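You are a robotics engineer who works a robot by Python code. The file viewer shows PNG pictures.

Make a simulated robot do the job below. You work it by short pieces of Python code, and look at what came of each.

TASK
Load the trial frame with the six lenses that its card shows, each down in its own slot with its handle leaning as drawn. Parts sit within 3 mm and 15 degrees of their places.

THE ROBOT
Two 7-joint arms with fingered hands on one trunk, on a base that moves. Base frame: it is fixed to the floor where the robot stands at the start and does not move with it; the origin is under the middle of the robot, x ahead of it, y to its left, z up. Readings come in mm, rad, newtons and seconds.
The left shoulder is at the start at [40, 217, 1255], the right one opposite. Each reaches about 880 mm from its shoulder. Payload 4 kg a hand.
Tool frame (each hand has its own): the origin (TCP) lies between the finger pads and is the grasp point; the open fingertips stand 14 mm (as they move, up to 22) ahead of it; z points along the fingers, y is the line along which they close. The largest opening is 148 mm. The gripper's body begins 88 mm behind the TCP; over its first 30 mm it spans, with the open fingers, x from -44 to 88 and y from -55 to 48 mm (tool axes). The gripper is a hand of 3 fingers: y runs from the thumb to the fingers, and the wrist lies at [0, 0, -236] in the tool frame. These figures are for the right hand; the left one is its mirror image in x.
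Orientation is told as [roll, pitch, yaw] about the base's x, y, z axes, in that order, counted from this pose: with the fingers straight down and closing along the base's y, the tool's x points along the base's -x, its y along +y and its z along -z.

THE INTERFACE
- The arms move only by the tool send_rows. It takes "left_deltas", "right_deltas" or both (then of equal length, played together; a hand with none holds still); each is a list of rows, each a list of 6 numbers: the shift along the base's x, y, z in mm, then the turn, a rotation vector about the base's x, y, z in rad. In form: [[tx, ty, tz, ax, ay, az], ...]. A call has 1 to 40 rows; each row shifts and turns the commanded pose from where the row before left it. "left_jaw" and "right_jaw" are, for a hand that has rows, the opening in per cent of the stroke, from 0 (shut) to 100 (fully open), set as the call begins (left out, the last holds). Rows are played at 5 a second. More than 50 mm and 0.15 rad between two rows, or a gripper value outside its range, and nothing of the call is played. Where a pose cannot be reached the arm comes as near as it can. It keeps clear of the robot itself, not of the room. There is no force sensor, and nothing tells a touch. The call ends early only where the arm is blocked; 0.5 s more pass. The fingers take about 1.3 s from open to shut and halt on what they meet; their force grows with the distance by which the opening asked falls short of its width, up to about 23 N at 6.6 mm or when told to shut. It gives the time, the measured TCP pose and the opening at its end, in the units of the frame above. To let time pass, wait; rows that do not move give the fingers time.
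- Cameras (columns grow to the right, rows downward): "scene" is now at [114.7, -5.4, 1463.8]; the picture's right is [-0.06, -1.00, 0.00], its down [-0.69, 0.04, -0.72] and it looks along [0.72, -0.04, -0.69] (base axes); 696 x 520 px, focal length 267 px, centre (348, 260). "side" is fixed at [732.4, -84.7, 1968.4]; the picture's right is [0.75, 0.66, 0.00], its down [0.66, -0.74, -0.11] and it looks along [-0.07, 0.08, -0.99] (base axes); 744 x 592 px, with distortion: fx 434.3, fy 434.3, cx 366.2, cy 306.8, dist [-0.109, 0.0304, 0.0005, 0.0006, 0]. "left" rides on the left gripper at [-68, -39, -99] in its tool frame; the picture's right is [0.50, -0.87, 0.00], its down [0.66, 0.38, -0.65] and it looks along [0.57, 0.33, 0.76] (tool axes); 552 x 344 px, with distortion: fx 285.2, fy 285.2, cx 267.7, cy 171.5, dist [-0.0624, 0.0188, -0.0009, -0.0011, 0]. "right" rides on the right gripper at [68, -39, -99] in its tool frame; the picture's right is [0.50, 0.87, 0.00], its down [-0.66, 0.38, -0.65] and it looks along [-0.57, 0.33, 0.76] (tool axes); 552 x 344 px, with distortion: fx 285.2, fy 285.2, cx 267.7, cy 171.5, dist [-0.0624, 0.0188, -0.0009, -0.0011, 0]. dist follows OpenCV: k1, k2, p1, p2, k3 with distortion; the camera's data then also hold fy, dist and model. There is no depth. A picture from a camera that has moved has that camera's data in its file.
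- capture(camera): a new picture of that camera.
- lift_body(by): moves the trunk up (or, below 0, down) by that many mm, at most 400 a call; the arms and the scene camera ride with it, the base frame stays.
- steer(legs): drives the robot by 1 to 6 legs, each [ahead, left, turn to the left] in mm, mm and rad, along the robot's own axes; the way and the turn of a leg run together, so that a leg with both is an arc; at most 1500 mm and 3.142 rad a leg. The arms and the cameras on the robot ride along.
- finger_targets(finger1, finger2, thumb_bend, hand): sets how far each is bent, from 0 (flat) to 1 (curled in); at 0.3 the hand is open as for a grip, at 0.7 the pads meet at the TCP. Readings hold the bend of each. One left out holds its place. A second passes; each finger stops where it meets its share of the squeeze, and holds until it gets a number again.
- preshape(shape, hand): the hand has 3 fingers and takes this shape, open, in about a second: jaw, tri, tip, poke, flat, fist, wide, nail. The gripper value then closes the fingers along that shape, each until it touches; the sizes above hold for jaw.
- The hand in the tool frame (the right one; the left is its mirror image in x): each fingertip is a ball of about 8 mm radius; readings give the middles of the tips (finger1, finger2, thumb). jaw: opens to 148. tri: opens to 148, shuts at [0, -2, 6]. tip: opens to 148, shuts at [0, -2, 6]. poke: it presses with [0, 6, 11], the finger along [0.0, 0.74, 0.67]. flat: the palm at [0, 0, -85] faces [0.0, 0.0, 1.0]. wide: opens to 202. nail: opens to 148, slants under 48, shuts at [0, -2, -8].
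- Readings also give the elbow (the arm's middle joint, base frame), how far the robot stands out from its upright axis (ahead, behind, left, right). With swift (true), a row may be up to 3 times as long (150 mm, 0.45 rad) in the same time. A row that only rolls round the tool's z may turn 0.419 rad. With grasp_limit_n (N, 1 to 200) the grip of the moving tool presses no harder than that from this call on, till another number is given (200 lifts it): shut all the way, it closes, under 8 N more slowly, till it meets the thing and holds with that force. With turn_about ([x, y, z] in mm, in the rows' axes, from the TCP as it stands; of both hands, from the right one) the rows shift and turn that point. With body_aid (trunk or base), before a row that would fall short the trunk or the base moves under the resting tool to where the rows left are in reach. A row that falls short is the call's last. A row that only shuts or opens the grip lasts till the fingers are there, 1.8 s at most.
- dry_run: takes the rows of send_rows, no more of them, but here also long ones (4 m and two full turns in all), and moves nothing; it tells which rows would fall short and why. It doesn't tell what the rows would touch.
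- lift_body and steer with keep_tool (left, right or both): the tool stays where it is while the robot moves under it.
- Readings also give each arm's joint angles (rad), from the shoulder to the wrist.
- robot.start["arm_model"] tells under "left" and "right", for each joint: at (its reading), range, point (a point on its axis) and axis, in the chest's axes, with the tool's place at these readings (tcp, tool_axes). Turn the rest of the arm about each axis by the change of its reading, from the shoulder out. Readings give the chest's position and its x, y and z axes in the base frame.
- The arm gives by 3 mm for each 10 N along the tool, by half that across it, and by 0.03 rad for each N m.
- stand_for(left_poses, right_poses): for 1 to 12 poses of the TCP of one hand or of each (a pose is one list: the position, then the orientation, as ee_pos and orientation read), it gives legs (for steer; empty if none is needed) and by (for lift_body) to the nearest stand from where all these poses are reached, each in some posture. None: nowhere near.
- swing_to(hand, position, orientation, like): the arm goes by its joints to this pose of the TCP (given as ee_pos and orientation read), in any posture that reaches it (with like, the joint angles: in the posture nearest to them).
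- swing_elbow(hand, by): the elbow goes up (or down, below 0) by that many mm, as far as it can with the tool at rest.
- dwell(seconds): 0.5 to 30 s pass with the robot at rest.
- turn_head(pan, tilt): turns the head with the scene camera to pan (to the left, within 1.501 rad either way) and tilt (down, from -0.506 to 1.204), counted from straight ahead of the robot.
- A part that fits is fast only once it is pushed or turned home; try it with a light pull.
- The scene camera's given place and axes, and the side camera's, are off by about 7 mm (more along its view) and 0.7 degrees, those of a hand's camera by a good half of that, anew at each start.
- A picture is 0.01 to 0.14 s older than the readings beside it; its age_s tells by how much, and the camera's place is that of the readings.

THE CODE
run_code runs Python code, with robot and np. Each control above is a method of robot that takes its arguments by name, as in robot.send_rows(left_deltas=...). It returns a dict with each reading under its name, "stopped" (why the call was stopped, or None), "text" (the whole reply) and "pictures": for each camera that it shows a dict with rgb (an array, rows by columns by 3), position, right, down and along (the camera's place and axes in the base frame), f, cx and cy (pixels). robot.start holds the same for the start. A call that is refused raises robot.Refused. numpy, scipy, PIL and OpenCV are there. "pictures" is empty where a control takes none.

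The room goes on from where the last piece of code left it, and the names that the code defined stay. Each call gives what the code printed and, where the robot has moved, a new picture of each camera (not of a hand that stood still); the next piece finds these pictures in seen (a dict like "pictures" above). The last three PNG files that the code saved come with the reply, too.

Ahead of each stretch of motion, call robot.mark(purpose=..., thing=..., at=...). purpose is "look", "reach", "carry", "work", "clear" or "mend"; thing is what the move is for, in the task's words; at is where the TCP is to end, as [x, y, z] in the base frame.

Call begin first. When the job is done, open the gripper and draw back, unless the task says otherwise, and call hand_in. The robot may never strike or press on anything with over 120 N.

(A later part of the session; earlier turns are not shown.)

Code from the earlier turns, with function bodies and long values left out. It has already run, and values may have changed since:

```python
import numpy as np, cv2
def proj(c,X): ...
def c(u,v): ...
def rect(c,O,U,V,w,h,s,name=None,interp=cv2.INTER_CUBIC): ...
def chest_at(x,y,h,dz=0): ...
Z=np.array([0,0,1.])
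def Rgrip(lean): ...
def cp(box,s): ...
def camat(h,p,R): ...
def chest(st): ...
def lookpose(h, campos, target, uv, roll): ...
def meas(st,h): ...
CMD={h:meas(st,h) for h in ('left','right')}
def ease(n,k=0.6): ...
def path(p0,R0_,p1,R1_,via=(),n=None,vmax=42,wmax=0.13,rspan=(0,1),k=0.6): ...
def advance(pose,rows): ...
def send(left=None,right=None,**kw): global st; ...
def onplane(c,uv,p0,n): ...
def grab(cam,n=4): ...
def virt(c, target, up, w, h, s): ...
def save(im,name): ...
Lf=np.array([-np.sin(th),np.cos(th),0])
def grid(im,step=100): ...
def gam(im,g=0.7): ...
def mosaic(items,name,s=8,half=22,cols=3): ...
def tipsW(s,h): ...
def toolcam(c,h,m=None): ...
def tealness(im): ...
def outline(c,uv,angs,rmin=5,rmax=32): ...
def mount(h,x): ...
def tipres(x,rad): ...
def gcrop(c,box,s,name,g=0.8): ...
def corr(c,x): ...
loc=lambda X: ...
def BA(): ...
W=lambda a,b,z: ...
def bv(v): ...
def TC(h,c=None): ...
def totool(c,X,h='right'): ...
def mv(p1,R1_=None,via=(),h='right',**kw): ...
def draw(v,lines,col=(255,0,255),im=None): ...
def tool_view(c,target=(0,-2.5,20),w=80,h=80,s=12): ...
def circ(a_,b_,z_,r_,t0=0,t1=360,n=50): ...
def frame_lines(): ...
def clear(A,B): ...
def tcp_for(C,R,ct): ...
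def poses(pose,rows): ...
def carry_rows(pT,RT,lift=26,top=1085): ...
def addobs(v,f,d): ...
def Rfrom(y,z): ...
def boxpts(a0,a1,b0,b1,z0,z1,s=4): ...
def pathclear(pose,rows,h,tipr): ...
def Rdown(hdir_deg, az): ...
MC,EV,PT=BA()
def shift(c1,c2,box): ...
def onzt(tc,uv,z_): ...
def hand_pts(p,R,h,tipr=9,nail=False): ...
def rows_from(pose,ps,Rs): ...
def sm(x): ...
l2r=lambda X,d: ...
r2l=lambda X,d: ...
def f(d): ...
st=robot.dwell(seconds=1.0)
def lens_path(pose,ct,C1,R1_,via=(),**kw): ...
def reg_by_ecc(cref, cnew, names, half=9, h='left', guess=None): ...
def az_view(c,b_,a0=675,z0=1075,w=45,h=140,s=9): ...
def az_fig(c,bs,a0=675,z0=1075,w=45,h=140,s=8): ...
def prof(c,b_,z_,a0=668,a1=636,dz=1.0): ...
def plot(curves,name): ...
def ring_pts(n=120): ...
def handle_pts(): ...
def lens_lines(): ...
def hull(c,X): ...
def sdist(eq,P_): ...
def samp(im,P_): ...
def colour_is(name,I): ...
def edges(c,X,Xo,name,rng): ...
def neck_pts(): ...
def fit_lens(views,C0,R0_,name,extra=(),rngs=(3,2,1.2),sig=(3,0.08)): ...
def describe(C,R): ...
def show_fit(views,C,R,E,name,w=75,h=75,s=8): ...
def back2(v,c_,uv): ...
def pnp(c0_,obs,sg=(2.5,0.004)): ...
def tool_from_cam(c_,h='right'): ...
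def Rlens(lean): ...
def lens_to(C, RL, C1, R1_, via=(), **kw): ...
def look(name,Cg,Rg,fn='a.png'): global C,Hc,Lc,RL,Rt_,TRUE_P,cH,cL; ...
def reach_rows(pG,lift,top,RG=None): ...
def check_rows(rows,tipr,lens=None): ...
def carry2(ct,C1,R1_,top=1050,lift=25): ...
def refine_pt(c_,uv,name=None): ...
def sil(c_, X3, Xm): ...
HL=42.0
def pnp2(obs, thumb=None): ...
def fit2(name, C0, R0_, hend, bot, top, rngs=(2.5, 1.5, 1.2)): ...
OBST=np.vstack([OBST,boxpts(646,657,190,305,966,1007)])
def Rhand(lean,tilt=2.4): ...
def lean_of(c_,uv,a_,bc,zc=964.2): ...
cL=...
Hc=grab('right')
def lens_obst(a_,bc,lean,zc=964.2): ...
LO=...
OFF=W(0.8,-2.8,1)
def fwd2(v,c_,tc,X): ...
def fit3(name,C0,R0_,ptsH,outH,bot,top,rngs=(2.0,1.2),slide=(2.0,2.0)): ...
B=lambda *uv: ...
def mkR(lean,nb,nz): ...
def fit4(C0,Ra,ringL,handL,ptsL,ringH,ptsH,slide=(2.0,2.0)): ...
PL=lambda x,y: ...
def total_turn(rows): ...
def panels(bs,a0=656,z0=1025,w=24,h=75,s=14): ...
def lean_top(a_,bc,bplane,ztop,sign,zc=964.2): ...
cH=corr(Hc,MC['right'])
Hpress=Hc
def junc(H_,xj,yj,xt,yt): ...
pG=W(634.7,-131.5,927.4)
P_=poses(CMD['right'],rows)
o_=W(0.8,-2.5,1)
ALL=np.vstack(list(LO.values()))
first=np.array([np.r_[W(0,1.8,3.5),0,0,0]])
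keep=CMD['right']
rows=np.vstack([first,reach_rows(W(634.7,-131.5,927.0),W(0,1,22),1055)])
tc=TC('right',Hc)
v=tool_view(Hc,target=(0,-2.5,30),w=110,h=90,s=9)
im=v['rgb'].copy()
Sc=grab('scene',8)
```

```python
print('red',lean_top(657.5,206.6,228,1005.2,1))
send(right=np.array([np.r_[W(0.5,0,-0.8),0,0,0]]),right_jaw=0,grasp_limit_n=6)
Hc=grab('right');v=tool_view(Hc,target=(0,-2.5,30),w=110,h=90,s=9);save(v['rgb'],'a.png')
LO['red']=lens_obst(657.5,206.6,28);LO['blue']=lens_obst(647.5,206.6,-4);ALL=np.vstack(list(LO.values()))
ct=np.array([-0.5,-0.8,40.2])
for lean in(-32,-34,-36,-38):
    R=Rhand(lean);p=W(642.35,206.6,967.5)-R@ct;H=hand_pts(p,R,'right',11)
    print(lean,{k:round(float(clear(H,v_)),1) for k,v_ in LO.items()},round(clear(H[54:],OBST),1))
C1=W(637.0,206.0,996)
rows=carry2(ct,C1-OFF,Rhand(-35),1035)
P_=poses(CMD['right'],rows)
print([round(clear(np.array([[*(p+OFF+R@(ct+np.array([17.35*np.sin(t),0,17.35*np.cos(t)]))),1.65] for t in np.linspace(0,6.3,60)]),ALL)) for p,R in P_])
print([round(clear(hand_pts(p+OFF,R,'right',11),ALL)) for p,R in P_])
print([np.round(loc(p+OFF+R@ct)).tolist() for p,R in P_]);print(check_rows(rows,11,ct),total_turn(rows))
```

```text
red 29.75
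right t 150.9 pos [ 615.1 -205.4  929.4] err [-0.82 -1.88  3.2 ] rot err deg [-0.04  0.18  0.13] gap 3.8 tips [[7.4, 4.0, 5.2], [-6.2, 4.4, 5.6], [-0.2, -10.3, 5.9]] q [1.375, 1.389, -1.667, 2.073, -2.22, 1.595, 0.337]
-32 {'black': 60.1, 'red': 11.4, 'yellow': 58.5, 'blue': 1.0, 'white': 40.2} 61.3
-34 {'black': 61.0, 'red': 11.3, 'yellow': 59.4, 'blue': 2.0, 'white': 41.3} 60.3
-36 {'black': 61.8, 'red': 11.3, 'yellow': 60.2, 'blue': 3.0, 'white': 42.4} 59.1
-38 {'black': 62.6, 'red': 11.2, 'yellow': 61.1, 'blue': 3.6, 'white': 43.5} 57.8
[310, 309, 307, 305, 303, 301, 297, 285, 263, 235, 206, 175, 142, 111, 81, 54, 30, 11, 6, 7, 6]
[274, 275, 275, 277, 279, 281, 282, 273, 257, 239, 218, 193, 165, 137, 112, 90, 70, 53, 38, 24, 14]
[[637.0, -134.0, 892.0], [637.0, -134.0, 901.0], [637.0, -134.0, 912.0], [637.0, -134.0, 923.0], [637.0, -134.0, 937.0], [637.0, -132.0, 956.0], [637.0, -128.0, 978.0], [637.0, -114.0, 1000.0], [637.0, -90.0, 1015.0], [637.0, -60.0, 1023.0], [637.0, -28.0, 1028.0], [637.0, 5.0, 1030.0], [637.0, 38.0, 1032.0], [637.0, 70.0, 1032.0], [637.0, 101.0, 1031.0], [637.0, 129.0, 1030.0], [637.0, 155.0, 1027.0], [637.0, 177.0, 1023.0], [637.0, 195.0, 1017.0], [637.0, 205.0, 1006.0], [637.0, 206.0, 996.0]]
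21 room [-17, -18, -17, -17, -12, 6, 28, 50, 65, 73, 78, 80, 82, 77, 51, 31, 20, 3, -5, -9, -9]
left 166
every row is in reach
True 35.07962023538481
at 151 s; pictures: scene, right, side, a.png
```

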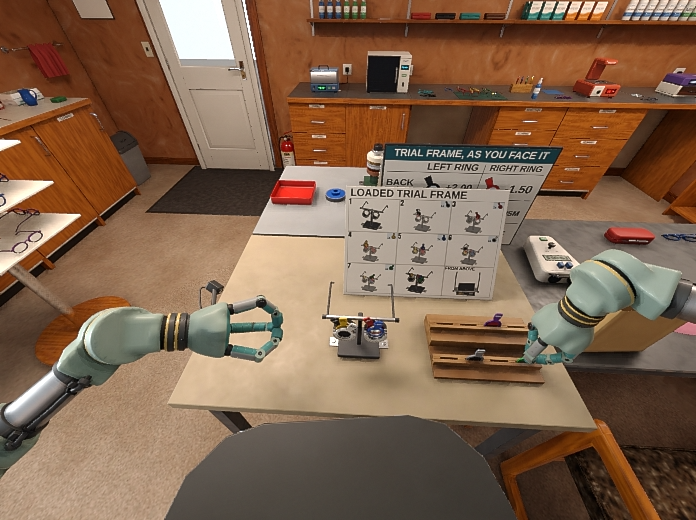

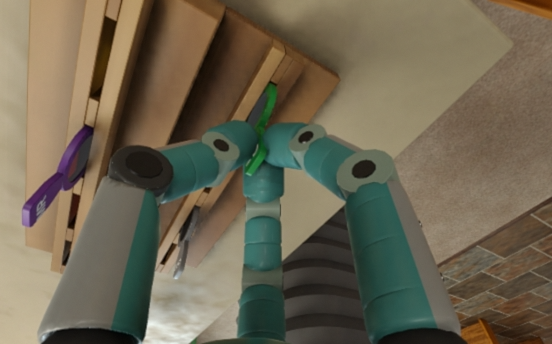

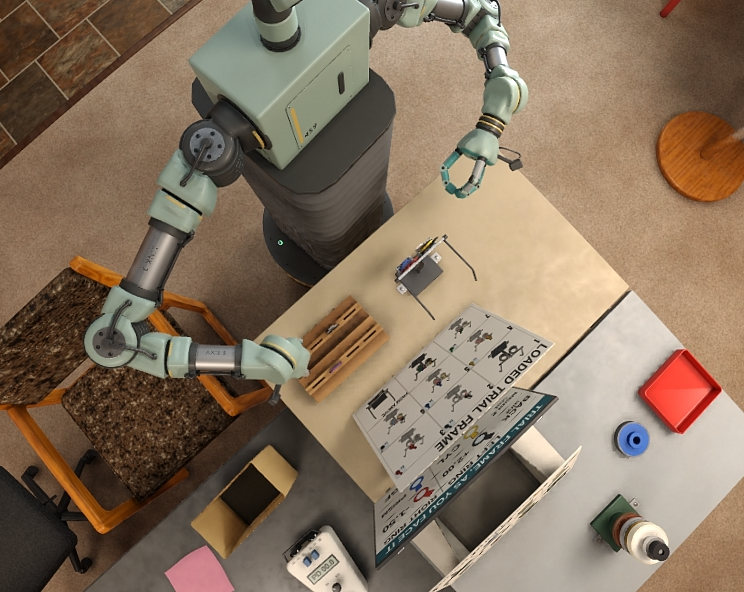

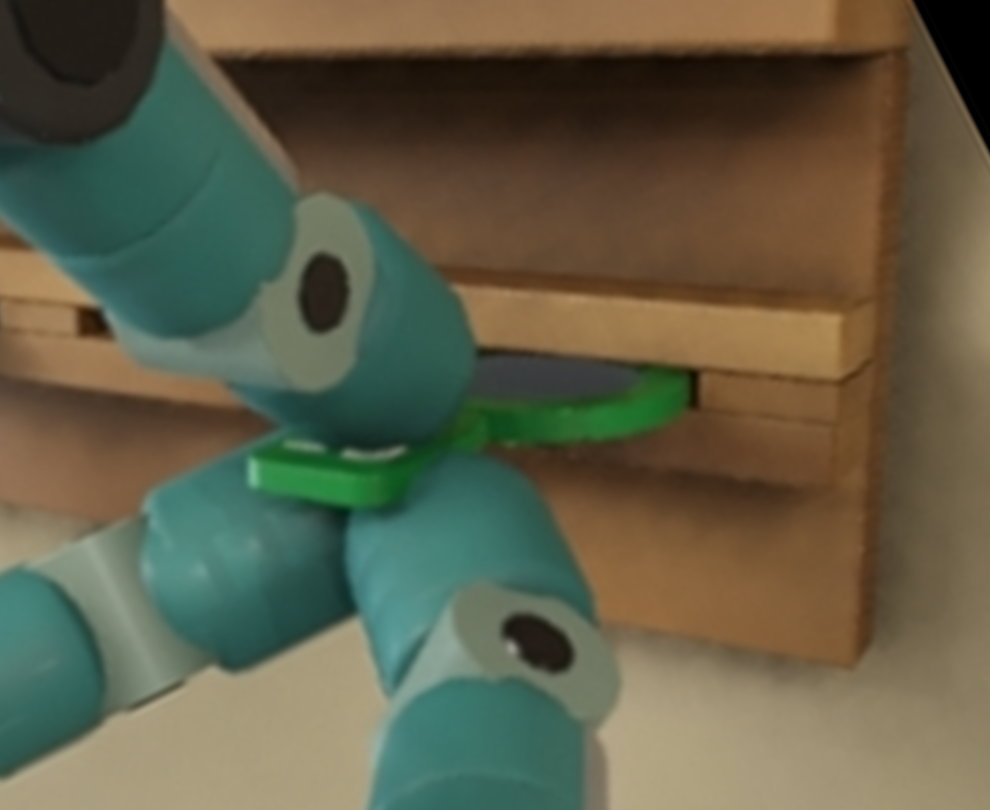

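```python
ct=np.array([-0.5,-0.8,39.0])
C1=W(637.3,205.5,1003)
rows=carry2(ct,C1-OFF,Rhand(-35),1030)
P_=poses(CMD['right'],rows)
print([np.round(loc(p+OFF+R@ct)).tolist() for p,R in P_])
cl=[round(clear(np.array([[*(p+OFF+R@(ct+np.array([17.35*np.sin(t),0,17.35*np.cos(t)]))),1.65] for t in np.linspace(0,6.3,60)]),ALL)) for p,R in P_];print(cl)
assert min(cl)>=5 and total_turn(rows)<37 and check_rows(rows,11,ct)
robot.mark(purpose='carry',thing='green GF lens to the right front slot',at=[float(x) for x in (W(642.3,206.6,968)-Rhand(-35)@ct-OFF)])
send(right=rows)
look('green',None,None)
save(panels([226,207,188],a0=654,z0=1050,w=24,h=80,s=13),'a.png')
tc=TC('right',Hc);v=tool_view(Hc,target=(0,-2.5,40),w=110,h=80,s=10);im=v['rgb'].copy()
cand2={'barL':PT['barL'],'barR':PT['barR'],'Fl':W(642.35,228,965.3),'Fr':W(642.35,185,965.3),'LFr':W(642.05,250.6,965.3),'LFl':W(642.05,293.6,965.3),'post':PT['post']}
for k,X in cand2.items():
    u=fwd2(v,cH,tc,X);print(k,u.round());cv2.circle(im,tuple(int(x) for x in u),4,(255,0,255),1);cv2.putText(im,k,(int(u[0])+5,int(u[1])-5),0,0.4,(255,0,255),1)
save(im,'b.png')
```

```text
[[637.0, -134.0, 893.0], [637.0, -134.0, 902.0], [637.0, -134.0, 913.0], [637.0, -134.0, 923.0], [637.0, -134.0, 938.0], [637.0, -132.0, 956.0], [637.0, -127.0, 977.0], [637.0, -113.0, 998.0], [637.0, -88.0, 1011.0], [637.0, -60.0, 1019.0], [637.0, -29.0, 1023.0], [637.0, 3.0, 1026.0], [637.0, 35.0, 1027.0], [637.0, 67.0, 1027.0], [637.0, 96.0, 1027.0], [637.0, 124.0, 1026.0], [637.0, 149.0, 1024.0], [637.0, 171.0, 1022.0], [637.0, 189.0, 1018.0], [637.0, 202.0, 1012.0], [637.0, 205.0, 1003.0]]
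[310, 308, 306, 305, 303, 301, 296, 283, 261, 234, 205, 175, 144, 113, 84, 57, 33, 14, 6, 6, 6]
21 room [-16, -17, -16, -16, -12, 6, 27, 48, 61, 69, 73, 76, 77, 78, 52, 31, 20, 5, -4, -8, -9]
left 166
every row is in reach
right t 155.7 pos [ 650.6  111.9 1035.8] err [-0.57  0.32  2.2 ] rot err deg [-0.14  0.2  -0.09] gap 4.3 tips [[7.4, 4.0, 5.2], [-5.8, 3.8, 4.9], [-0.2, -10.3, 5.9]] q [1.356, 0.956, -1.396, 2.304, -1.965, 1.225, 1.108]
reg 6 dx [-1.91 -0.95 -0.67] deg [-0.11 -0.15  0.11] rms px 0.17
barL [297. 122.]
barR [979. 148.]
Fl [736. 317.]
Fr [990. 371.]
LFr [638. 298.]
LFl [493. 267.]
post [521.  48.]
at 156 s; pictures: scene, right, side, a.png, b.png
```

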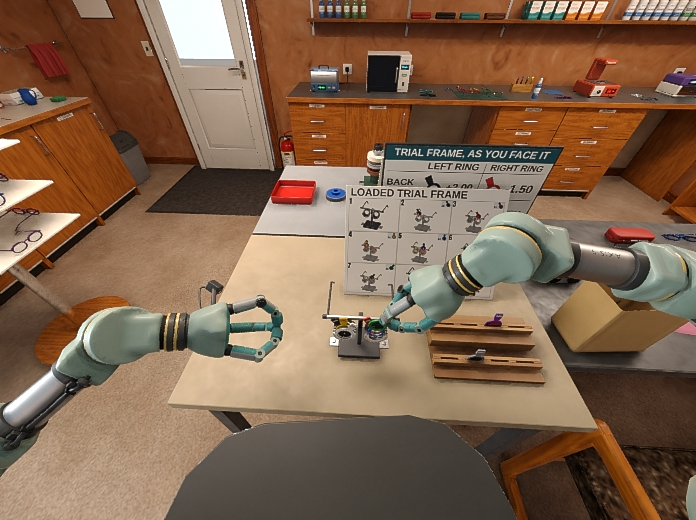

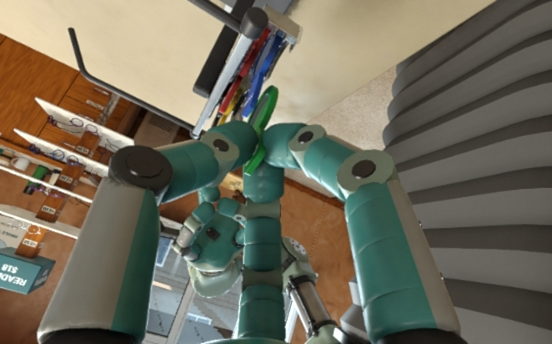

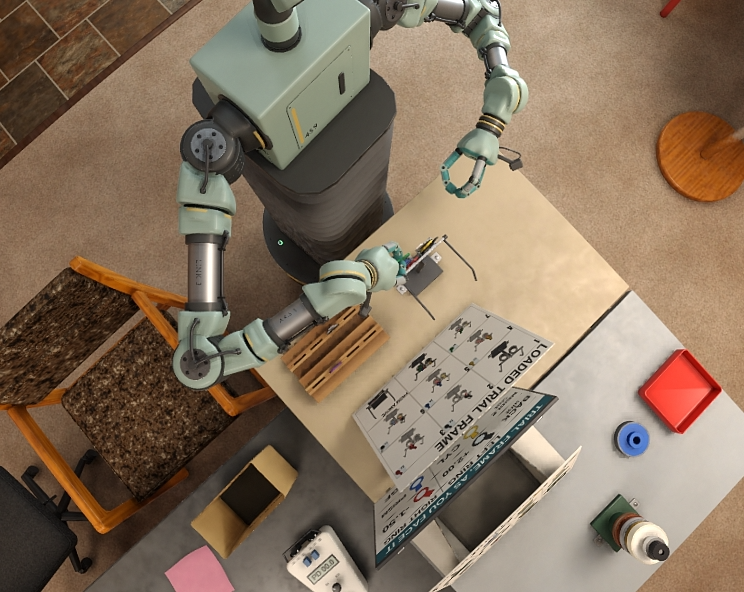

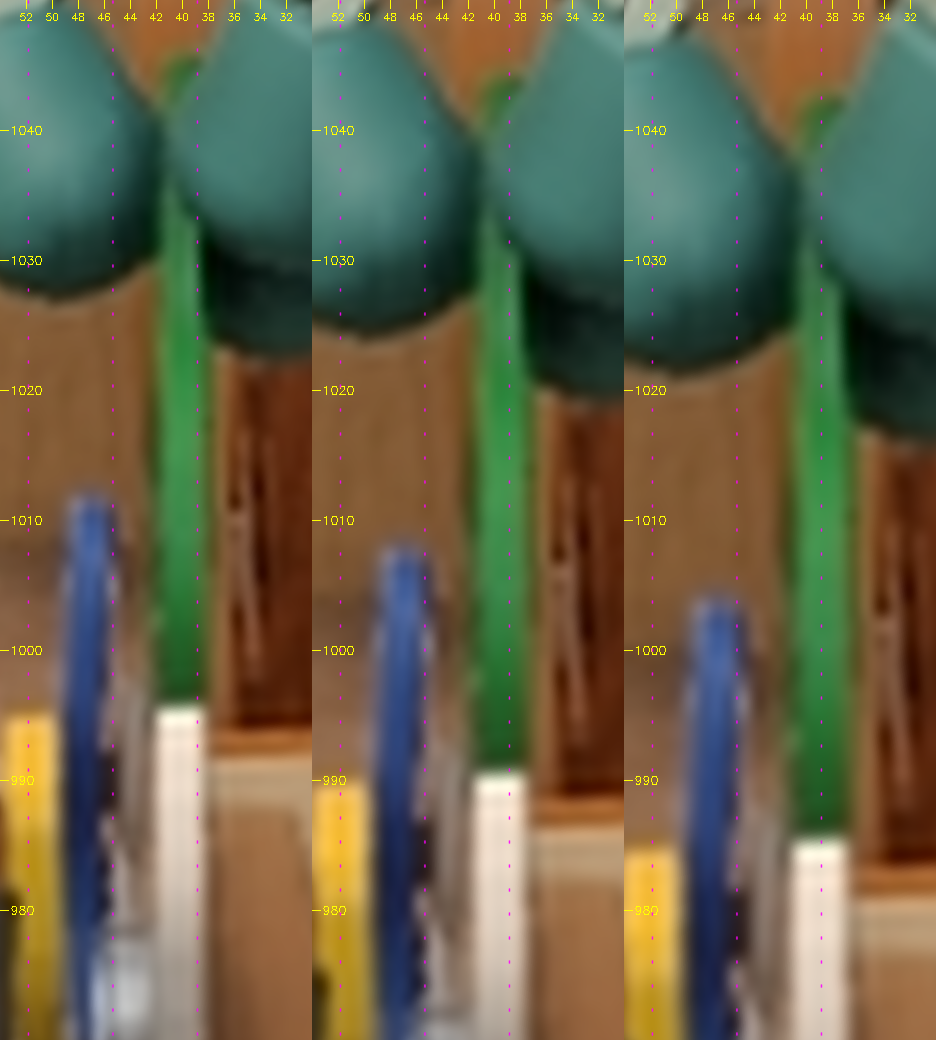

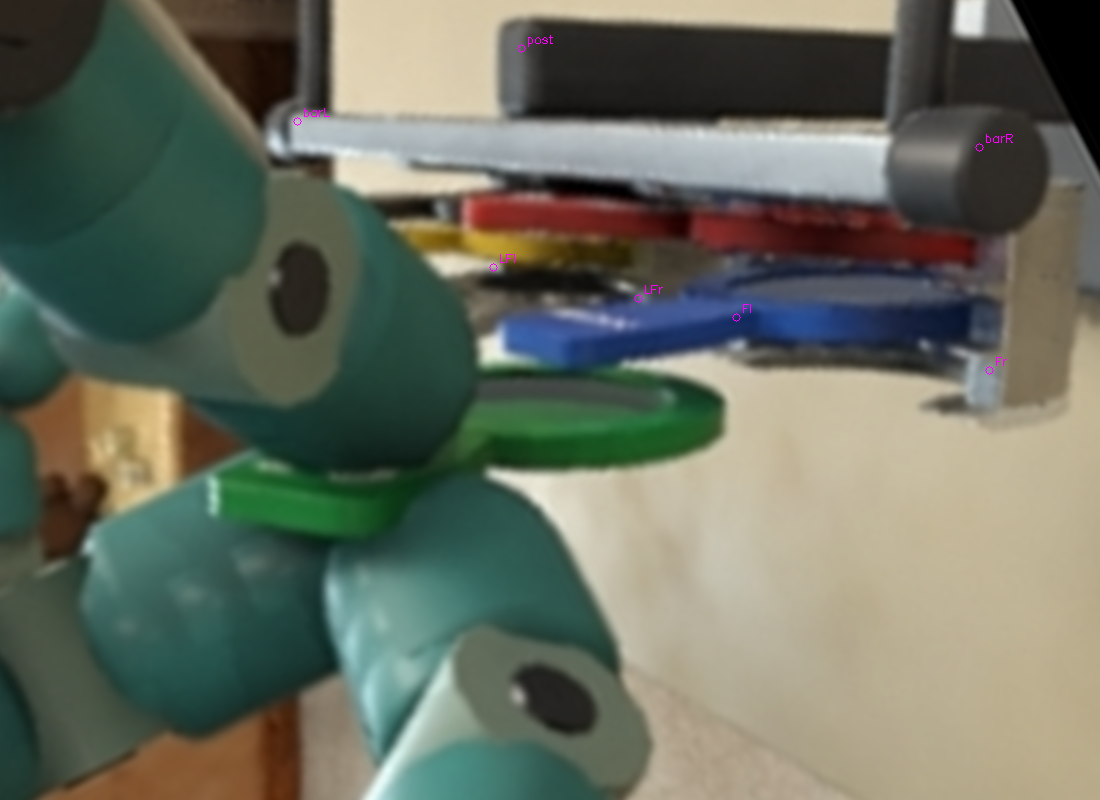

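```python
cH=pnp2([(PT['barL'],B(288,133)),(PT['barR'],B(968,170)),(cand2['Fr'],B(981,379)),(PT['post'],B(515,68))])
TRUE_P,Rt_=tool_from_cam(cH);print(loc(TRUE_P),loc(TRUE_P-CMD['right'][0]))
PL=lambda x,y: proj(cL,W(654-(x-312)/13,207,1050-y/13))
C,RL,TRUE_P=fit4(W(639.5,206,1005),mkR(-34,0,0),[PL(*u) for u in[(525,420),(525,560),(524,700),(472,450),(469,560),(471,680)]],
   [PL(*u) for u in[(480,100),(521,92),(502,75)]],[],[B(725,412),B(560,470),B(660,459),B(560,366),B(660,370)],[([0,0,-HL],B(288,507))],slide=(2.0,1.5))
print(loc(TRUE_P),'ct',Rt_.T@(C-TRUE_P))
o_=TRUE_P-CMD['right'][0]
for lean in(-33,-35,-37):
    rr=lens_to(C,RL,W(642.35,206.6,968.5),Rlens(lean),vmax=6);p,R=advance(CMD['right'],rr)
    print(lean,total_turn(rr).round(1),loc(p+o_),{k:round(float(clear(hand_pts(p+o_,R,'right',11),v_)),1) for k,v_ in LO.items()})
print('blue',lean_of(cH,B(540,343),648.85,206.6))
```

```text
pnp dx [-1.3  -0.53 -1.23] [-0.17 -0.04 -0.24] [ 0.7 -0.8 -0.5 -0.2  1.9  1.5 -1.7 -0.3 -0.5 -0.2 -0.5 -0.8 -0.2 -1. ]
[ 635.96  184.47 1034.18] [ 1.89 -1.09  0.58]
[ 0.  -0.2 -0.1  0.1 -0.2  0.   0.  -0.8 -0.4 -0.5 -0.2  0.1  0.5 -0.5 -1.1  0.2  0.3  0.5  0.6  0.2 -0.4 -0.7 -1.8 -0.2] slide [ 0.07 -1.14]
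lens centre [ 639.74  205.1  1004.72] lean(left+) -35.8 normal.b deg -0.62 normal.z deg 0.86
[ 636.24  183.47 1034.71] ct [-0.67 -2.08 37.07]
-33 3.0 [639.53 186.45 999.57] {'black': 58.3, 'red': 9.2, 'yellow': 56.6, 'blue': -0.6, 'white': 38.6}
-35 1.4 [639.53 185.38 998.85] {'black': 59.1, 'red': 9.1, 'yellow': 57.4, 'blue': 0.3, 'white': 39.6}
-37 1.6 [639.53 184.34 998.09] {'black': 59.9, 'red': 9.0, 'yellow': 58.2, 'blue': 1.2, 'white': 40.7}
blue (np.float64(-7.3), np.float64(646.8))
at 156 s; pictures: a.png
```

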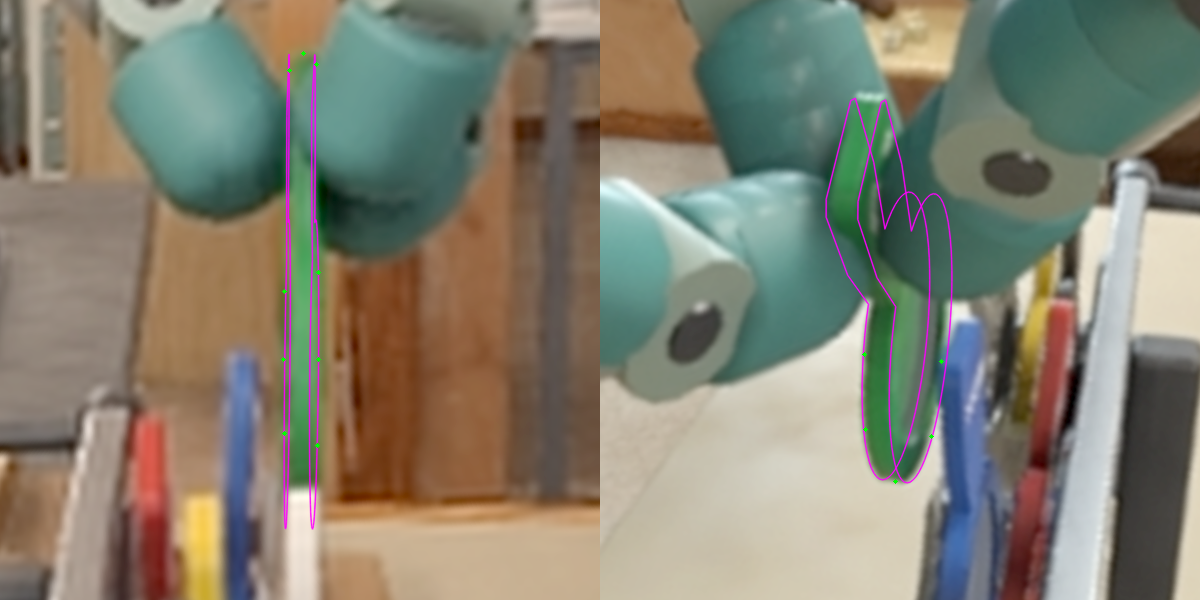

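```python
LO['blue']=lens_obst(647,206.6,-6)
rows=lens_to(C,RL,W(642.2,205.2,980.5),Rlens(-41),via=[W(641.3,204.8,998),W(642.1,205,989)],n=8,rspan=(0,0.55))
P_=poses(CMD['right'],rows);print([round(float(clear(hand_pts(p+o_,R,'right',11),LO['blue'])),1) for p,R in P_],total_turn(rows))
assert total_turn(rows)<7 and check_rows(rows,11)
send(right=rows)
look('green',None,None)
save(panels([226,207,188],a0=666,z0=1025,w=32,h=75,s=13),'a.png')
tc=TC('right',Hc);v=tool_view(Hc,target=(0,-2.5,40),w=110,h=80,s=10);save(v['rgb'],'b.png')
```

```text
[16.9, 14.3, 11.2, 8.0, 5.4, 3.7, 2.8, 2.5] 5.272827704412565
8 room [13, 10, 6, 2, -2, -4, -5, -4]
left 185
every row is in reach
right t 157.9 pos [ 654.7  106.8 1009.2] err [ 0.7  -1.89  1.84] rot err deg [ 0.14 -0.3  -0.07] gap 4.3 tips [[7.4, 4.0, 5.2], [-5.8, 3.8, 4.9], [-0.2, -10.3, 5.9]] q [1.229, 1.009, -1.382, 2.264, -1.918, 1.07, 1.014]
reg 6 dx [-1.75 -0.64 -0.43] deg [-0.16 -0.15  0.14] rms px 0.19
at 158 s; pictures: scene, right, side, a.png, b.png
```

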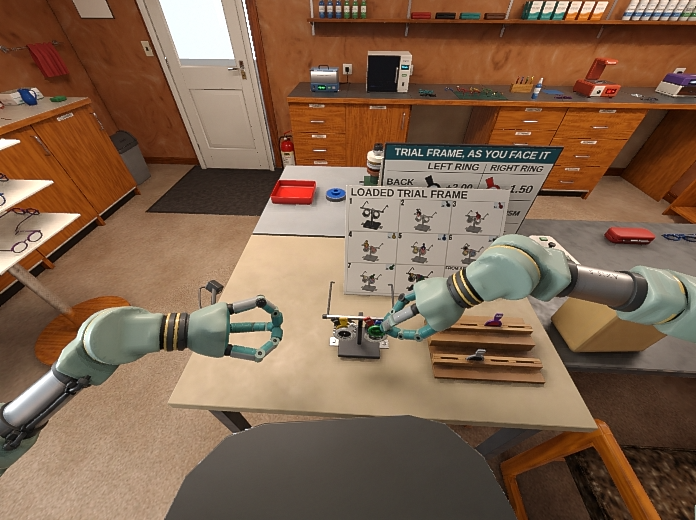

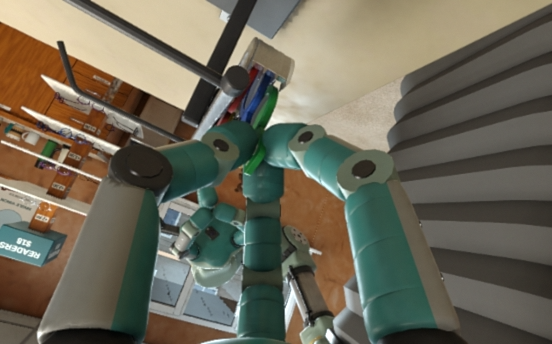

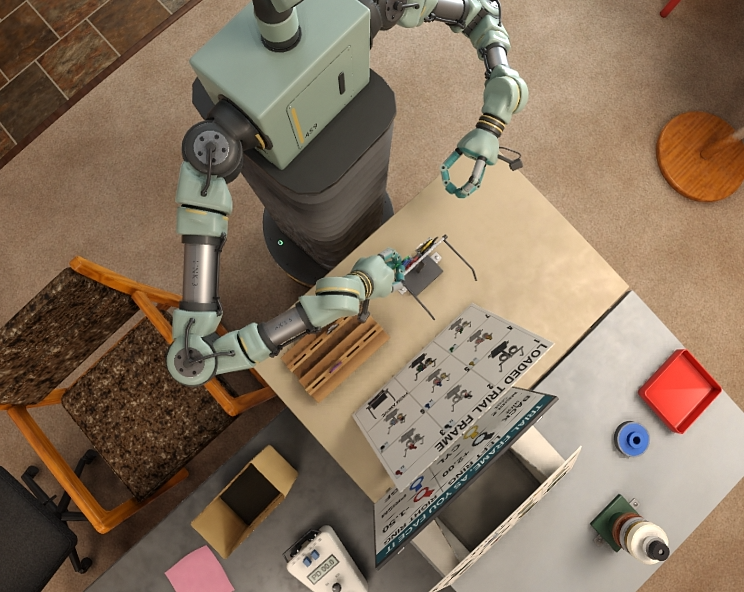

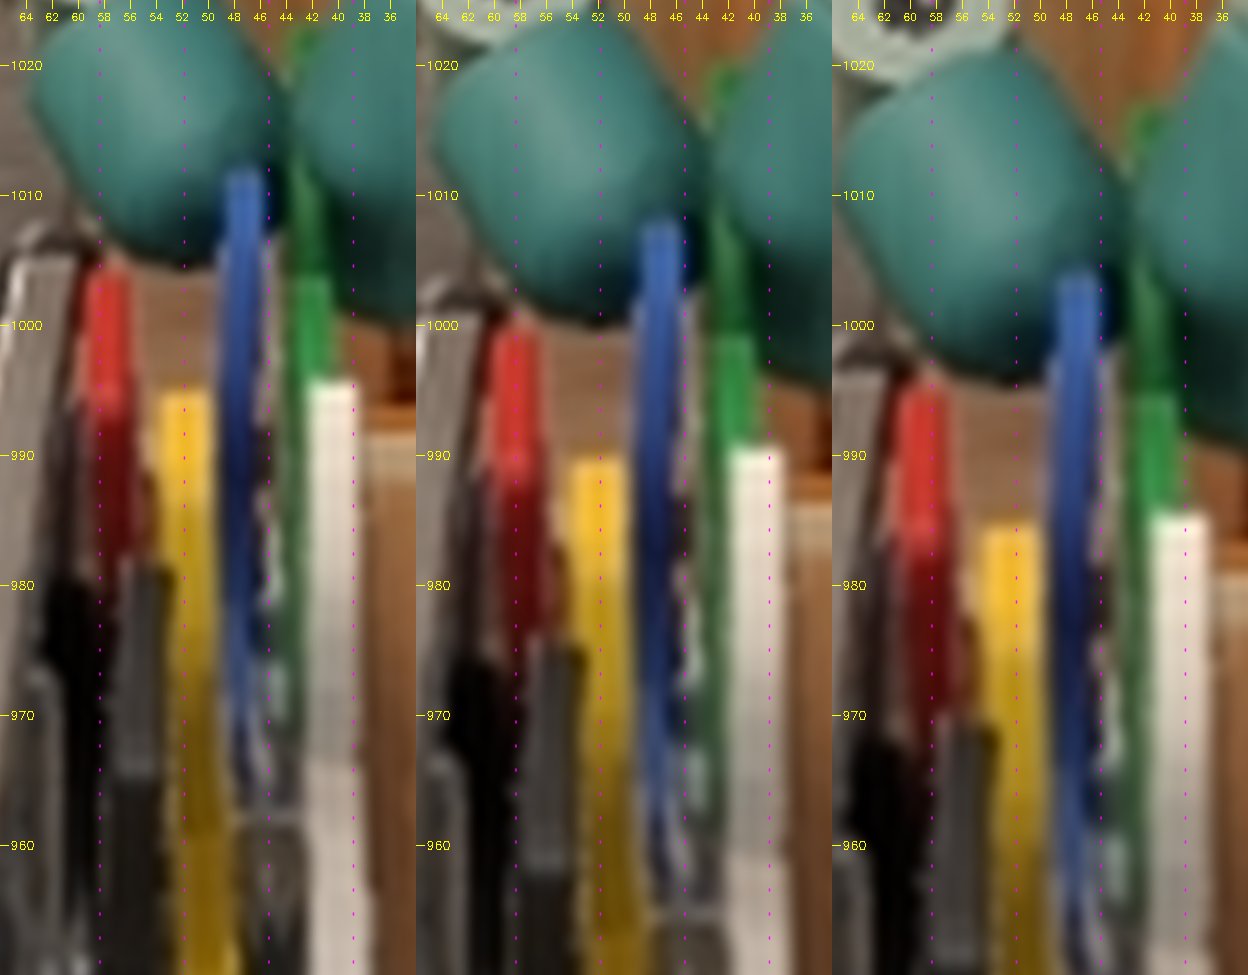

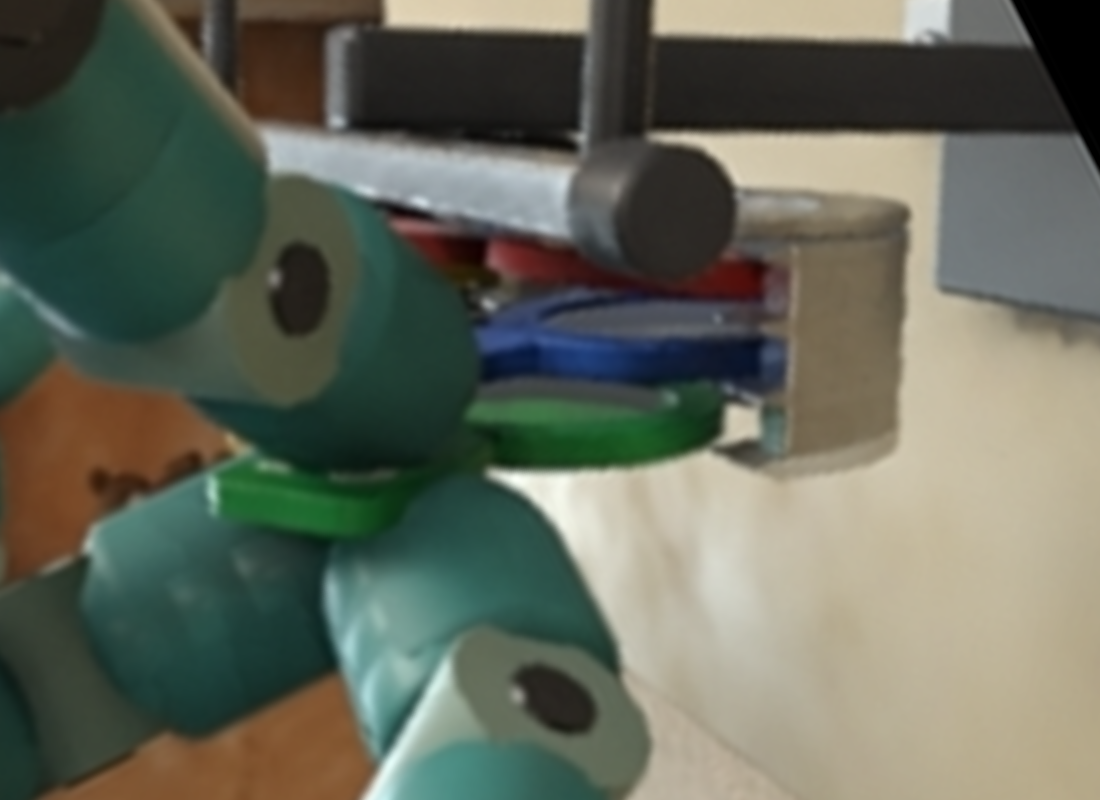

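```python
ctG=np.array([-0.67,-2.08,37.07])
c0=corr(Hc,MC['right'])
for k in('barR','Fr','post'): print(k,fwd2(v,c0,tc,cand2[k]).round())
cH=pnp2([(PT['barR'],B(652,210)),(cand2['Fr'],B(773,430)),(W(648.85,185,965.3),B(773,360)),(PT['post'],B(345,78))])
TRUE_P,Rt_=tool_from_cam(cH);print(loc(TRUE_P),loc(TRUE_P-CMD['right'][0]),loc(TRUE_P-meas(st,'right')[0]))
PL=lambda x,y: proj(cL,W(666-(x-416)/13,207,1025-y/13))
C,RL,TRUE_P=fit4(W(642,204.5,980.5),mkR(-41,0,0),[PL(*u) for u in[(757,360),(757,430),(700,560),(701,660)]],
   [PL(*u) for u in[(708,95),(748,85),(728,64)]],[],[B(725,412),B(560,470),B(660,459)],[([0,0,-HL],B(288,507))],slide=(2.0,1.5))
print(loc(TRUE_P),'ct',Rt_.T@(C-TRUE_P))
Sc=grab('scene',8);save(rect(corr(Sc,MC['scene']),W(642,260,1035),-Lf,-Z,120,100,8),'c.png')
```

```text
barR [672. 196.]
Fr [788. 421.]
post [359.  68.]
pnp dx [-0.18 -1.32 -0.91] [-0.07 -0.01 -0.07] [-0.2  0.1  0.   0.5  0.4 -0.4 -0.1 -0.4 -0.1 -0.5 -0.4 -0.3 -0.  -0.3]
[ 638.59  180.43 1008.64] [ 1.38 -2.59  1.28] [ 0.47 -0.79 -0.56]
[ 0.   0.3 -0.   0.1  0.  -0.   0.2 -0.1  0.4 -0.2  0.4 -0.1 -0.7 -0.6 -0.   0.3  0.2 -0.1  0.2  0.1] slide [ 0.34 -0.09]
lens centre [641.97 205.77 980.25] lean(left+) -40.9 normal.b deg -0.06 normal.z deg 0.78
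[ 638.94  180.34 1008.68] ct [-0.99 -2.   38.19]
at 158 s; pictures: a.png, c.png
```

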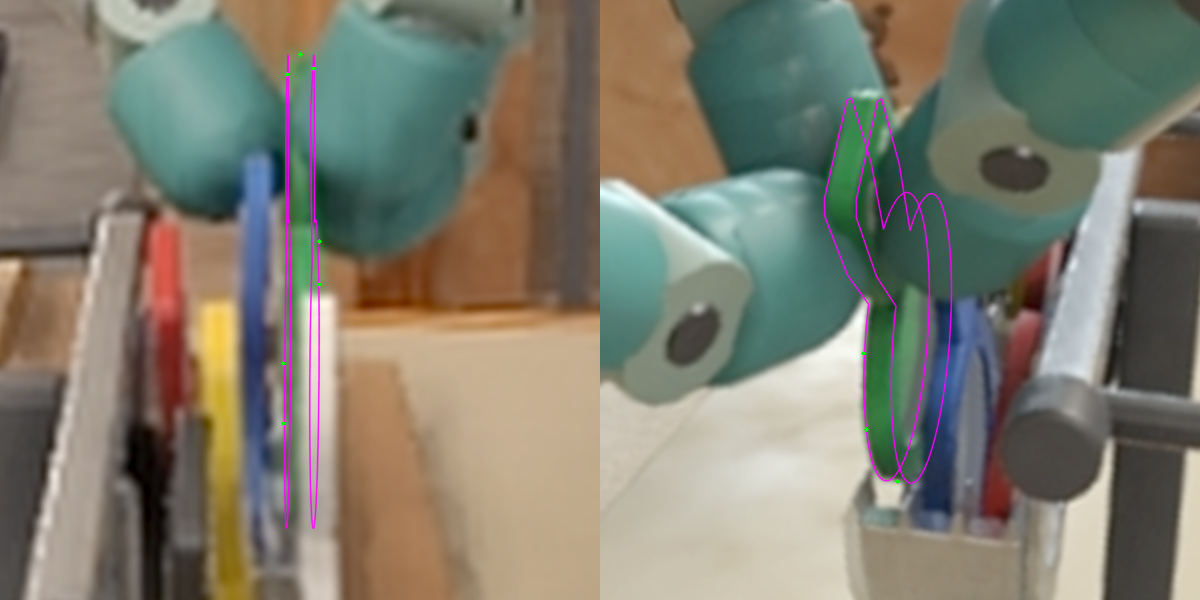

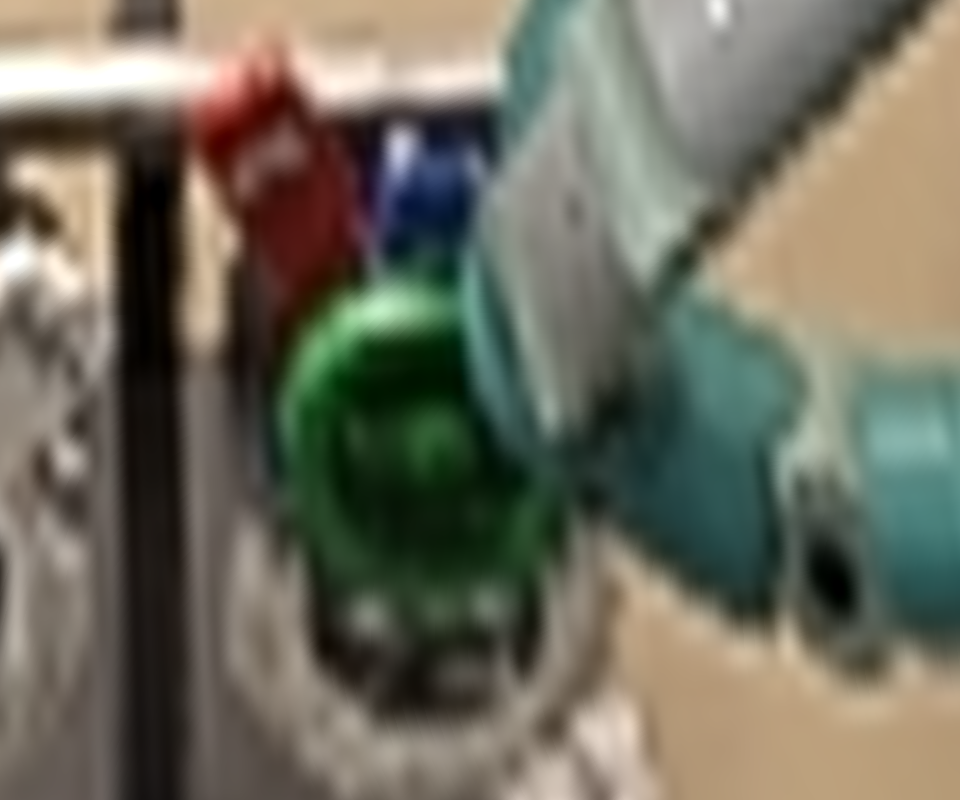

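```python
rows=lens_to(C,RL,W(642.3,206.5,968.8),mkR(-33.5,0,0.4),via=[W(642.25,206.2,977),W(642.3,206.4,972)],n=8,rspan=(0.4,1))
print(rows.round(2));assert total_turn(rows)<9 and check_rows(rows,11)
send(right=rows)
look('green',None,None)
save(panels([226,207,188],a0=666,z0=1020,w=32,h=70,s=13),'a.png')
tc=TC('right',Hc);v=tool_view(Hc,target=(0,-2.5,40),w=110,h=80,s=10);save(v['rgb'],'b.png')
Sc=grab('scene',8);save(rect(corr(Sc,MC['scene']),W(642,260,1035),-Lf,-Z,120,100,8),'c.png')
```

```text
[[ 0.07  0.09 -0.83  0.    0.    0.  ]
 [ 0.09  0.12 -1.31  0.    0.    0.  ]
 [ 0.09  0.13 -1.69  0.    0.    0.  ]
 [ 0.17  0.72 -1.35 -0.02  0.   -0.  ]
 [ 0.22  1.12 -1.02 -0.03  0.01 -0.  ]
 [ 0.18  1.01 -0.95 -0.03  0.01 -0.  ]
 [ 0.14  0.8  -0.76 -0.02  0.   -0.  ]
 [ 0.09  0.51 -0.49 -0.02  0.   -0.  ]]
8 room [-5, -5, -5, -6, -7, -7, -7, -8]
left 179
every row is in reach
right t 160.1 pos [ 654.9  112.4 1001.2] err [-0.15 -0.8   2.24] rot err deg [-0.15 -0.25 -0.11] gap 4.0 tips [[6.5, 4.4, 5.6], [-5.4, 4.0, 5.9], [-0.2, -10.3, 5.9]] q [1.306, 0.922, -1.438, 2.258, -2.025, 1.227, 1.086]
reg 6 dx [-2.07 -0.69 -0.62] deg [-0.15 -0.19  0.13] rms px 0.19
at 160 s; pictures: scene, right, side, a.png, b.png, c.png
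```

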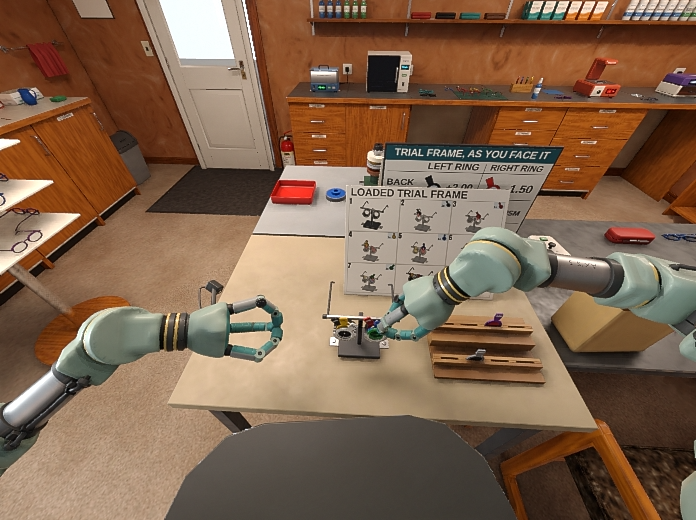

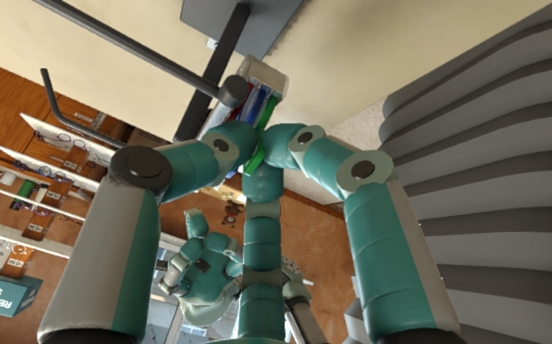

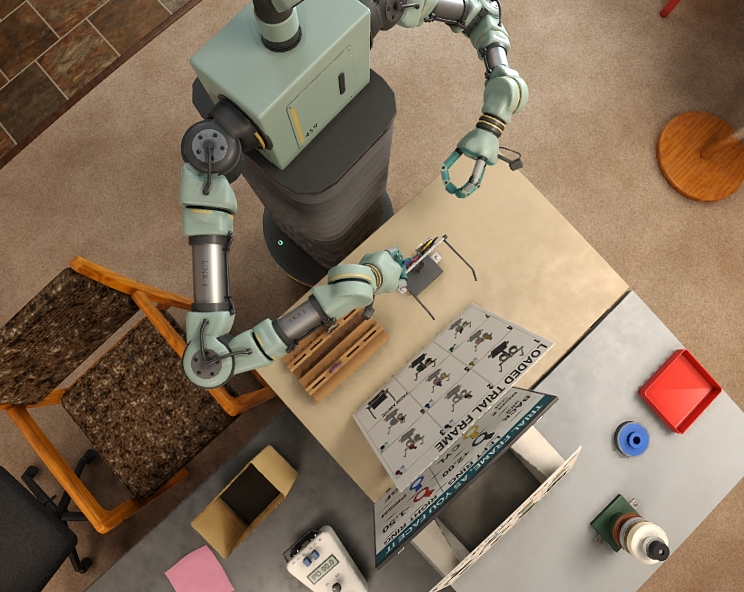

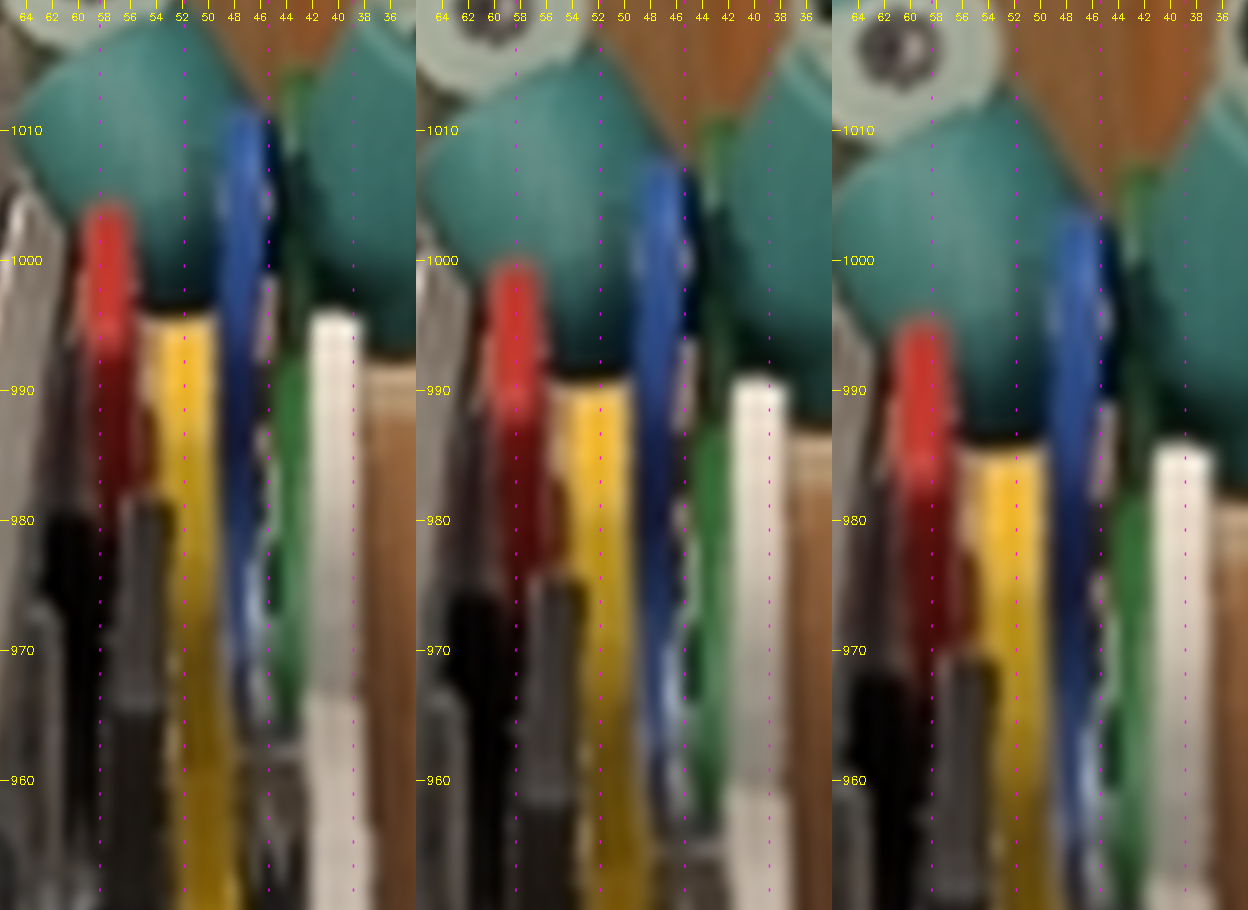

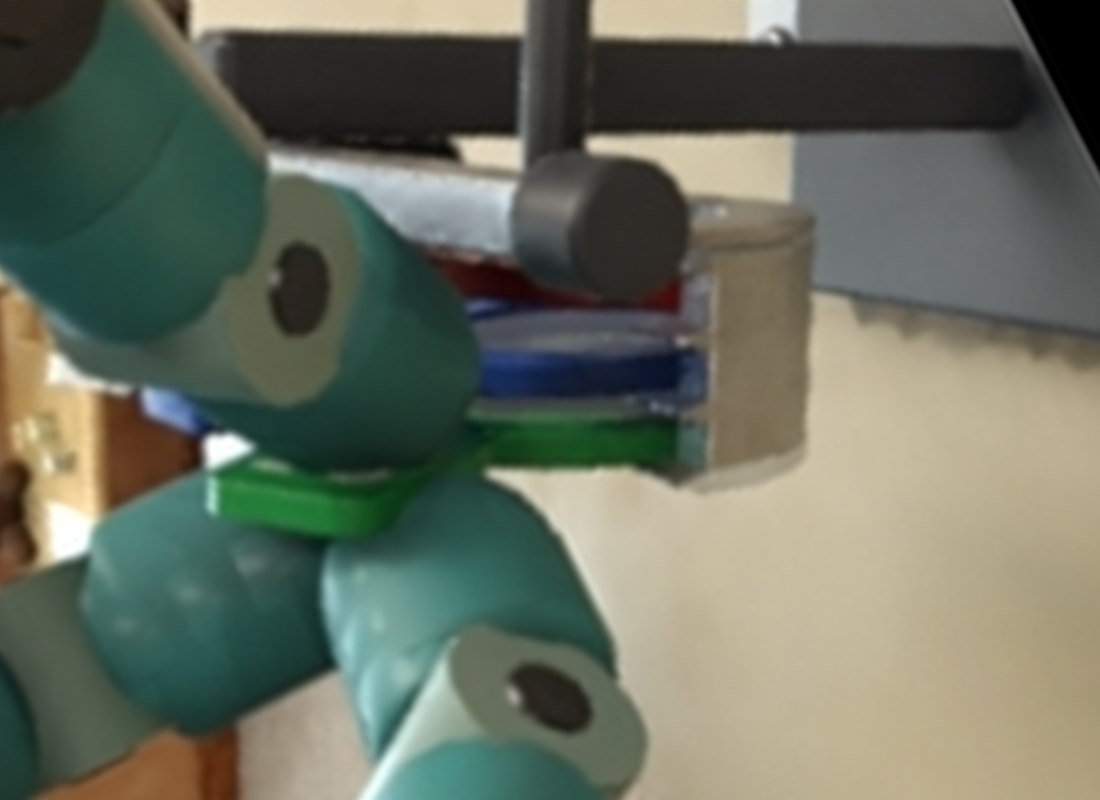

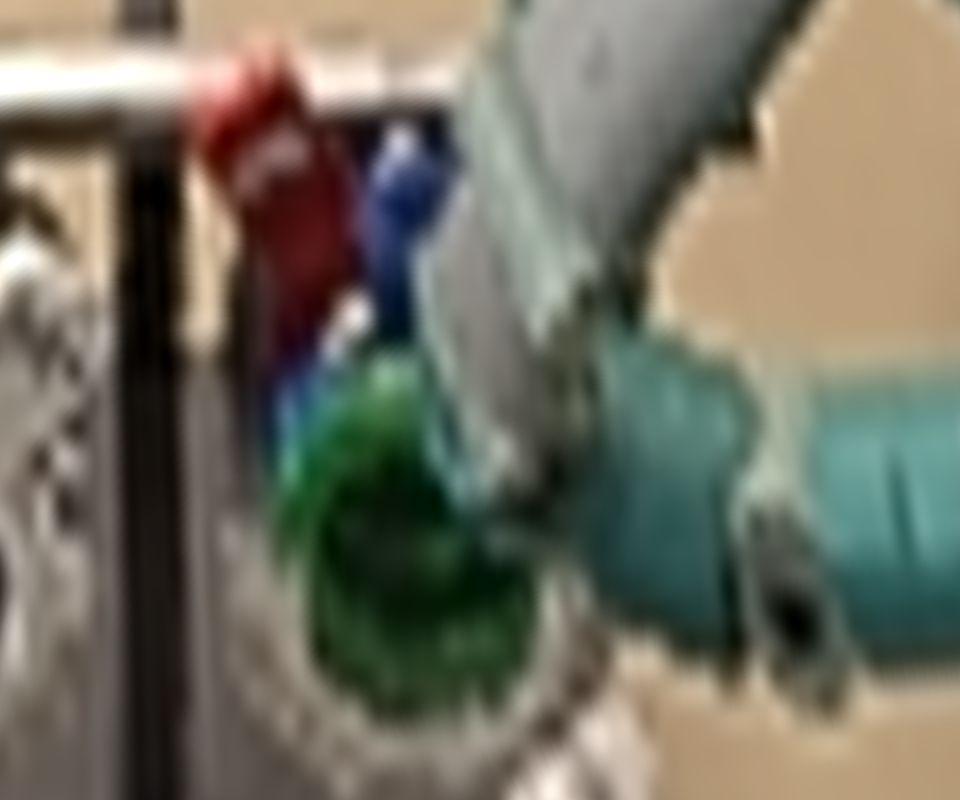

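```python
robot.mark(purpose='clear',thing='green GF lens',at=[float(x) for x in CMD['right'][0]+[0,0,25]])
send(right=np.array([np.r_[W(-0.8,0,0),0,0,0],np.zeros(6)]),right_jaw=7.5)
look('green',None,None)
save(panels([226,207,188],a0=666,z0=1020,w=32,h=70,s=13),'a.png')
tc=TC('right',Hc);v=tool_view(Hc,target=(0,-2.5,40),w=110,h=80,s=10);save(v['rgb'],'b.png')
Sc=grab('scene',8);save(rect(corr(Sc,MC['scene']),W(642,260,1035),-Lf,-Z,120,100,8),'c.png')
```

```text
right t 161.5 pos [655.  112.9 999.5] err [ 0.75 -0.39  0.54] rot err deg [-0.33 -0.28 -0.09] gap 10.7 tips [[10.7, 6.8, 5.2], [-11.1, 7.2, 5.3], [0.3, -13.0, 6.2]] q [1.306, 0.922, -1.438, 2.262, -2.028, 1.229, 1.089]
reg 6 dx [-2.02 -0.61 -0.61] deg [-0.15 -0.18  0.13] rms px 0.18
at 162 s; pictures: scene, right, side, a.png, b.png, c.png
```

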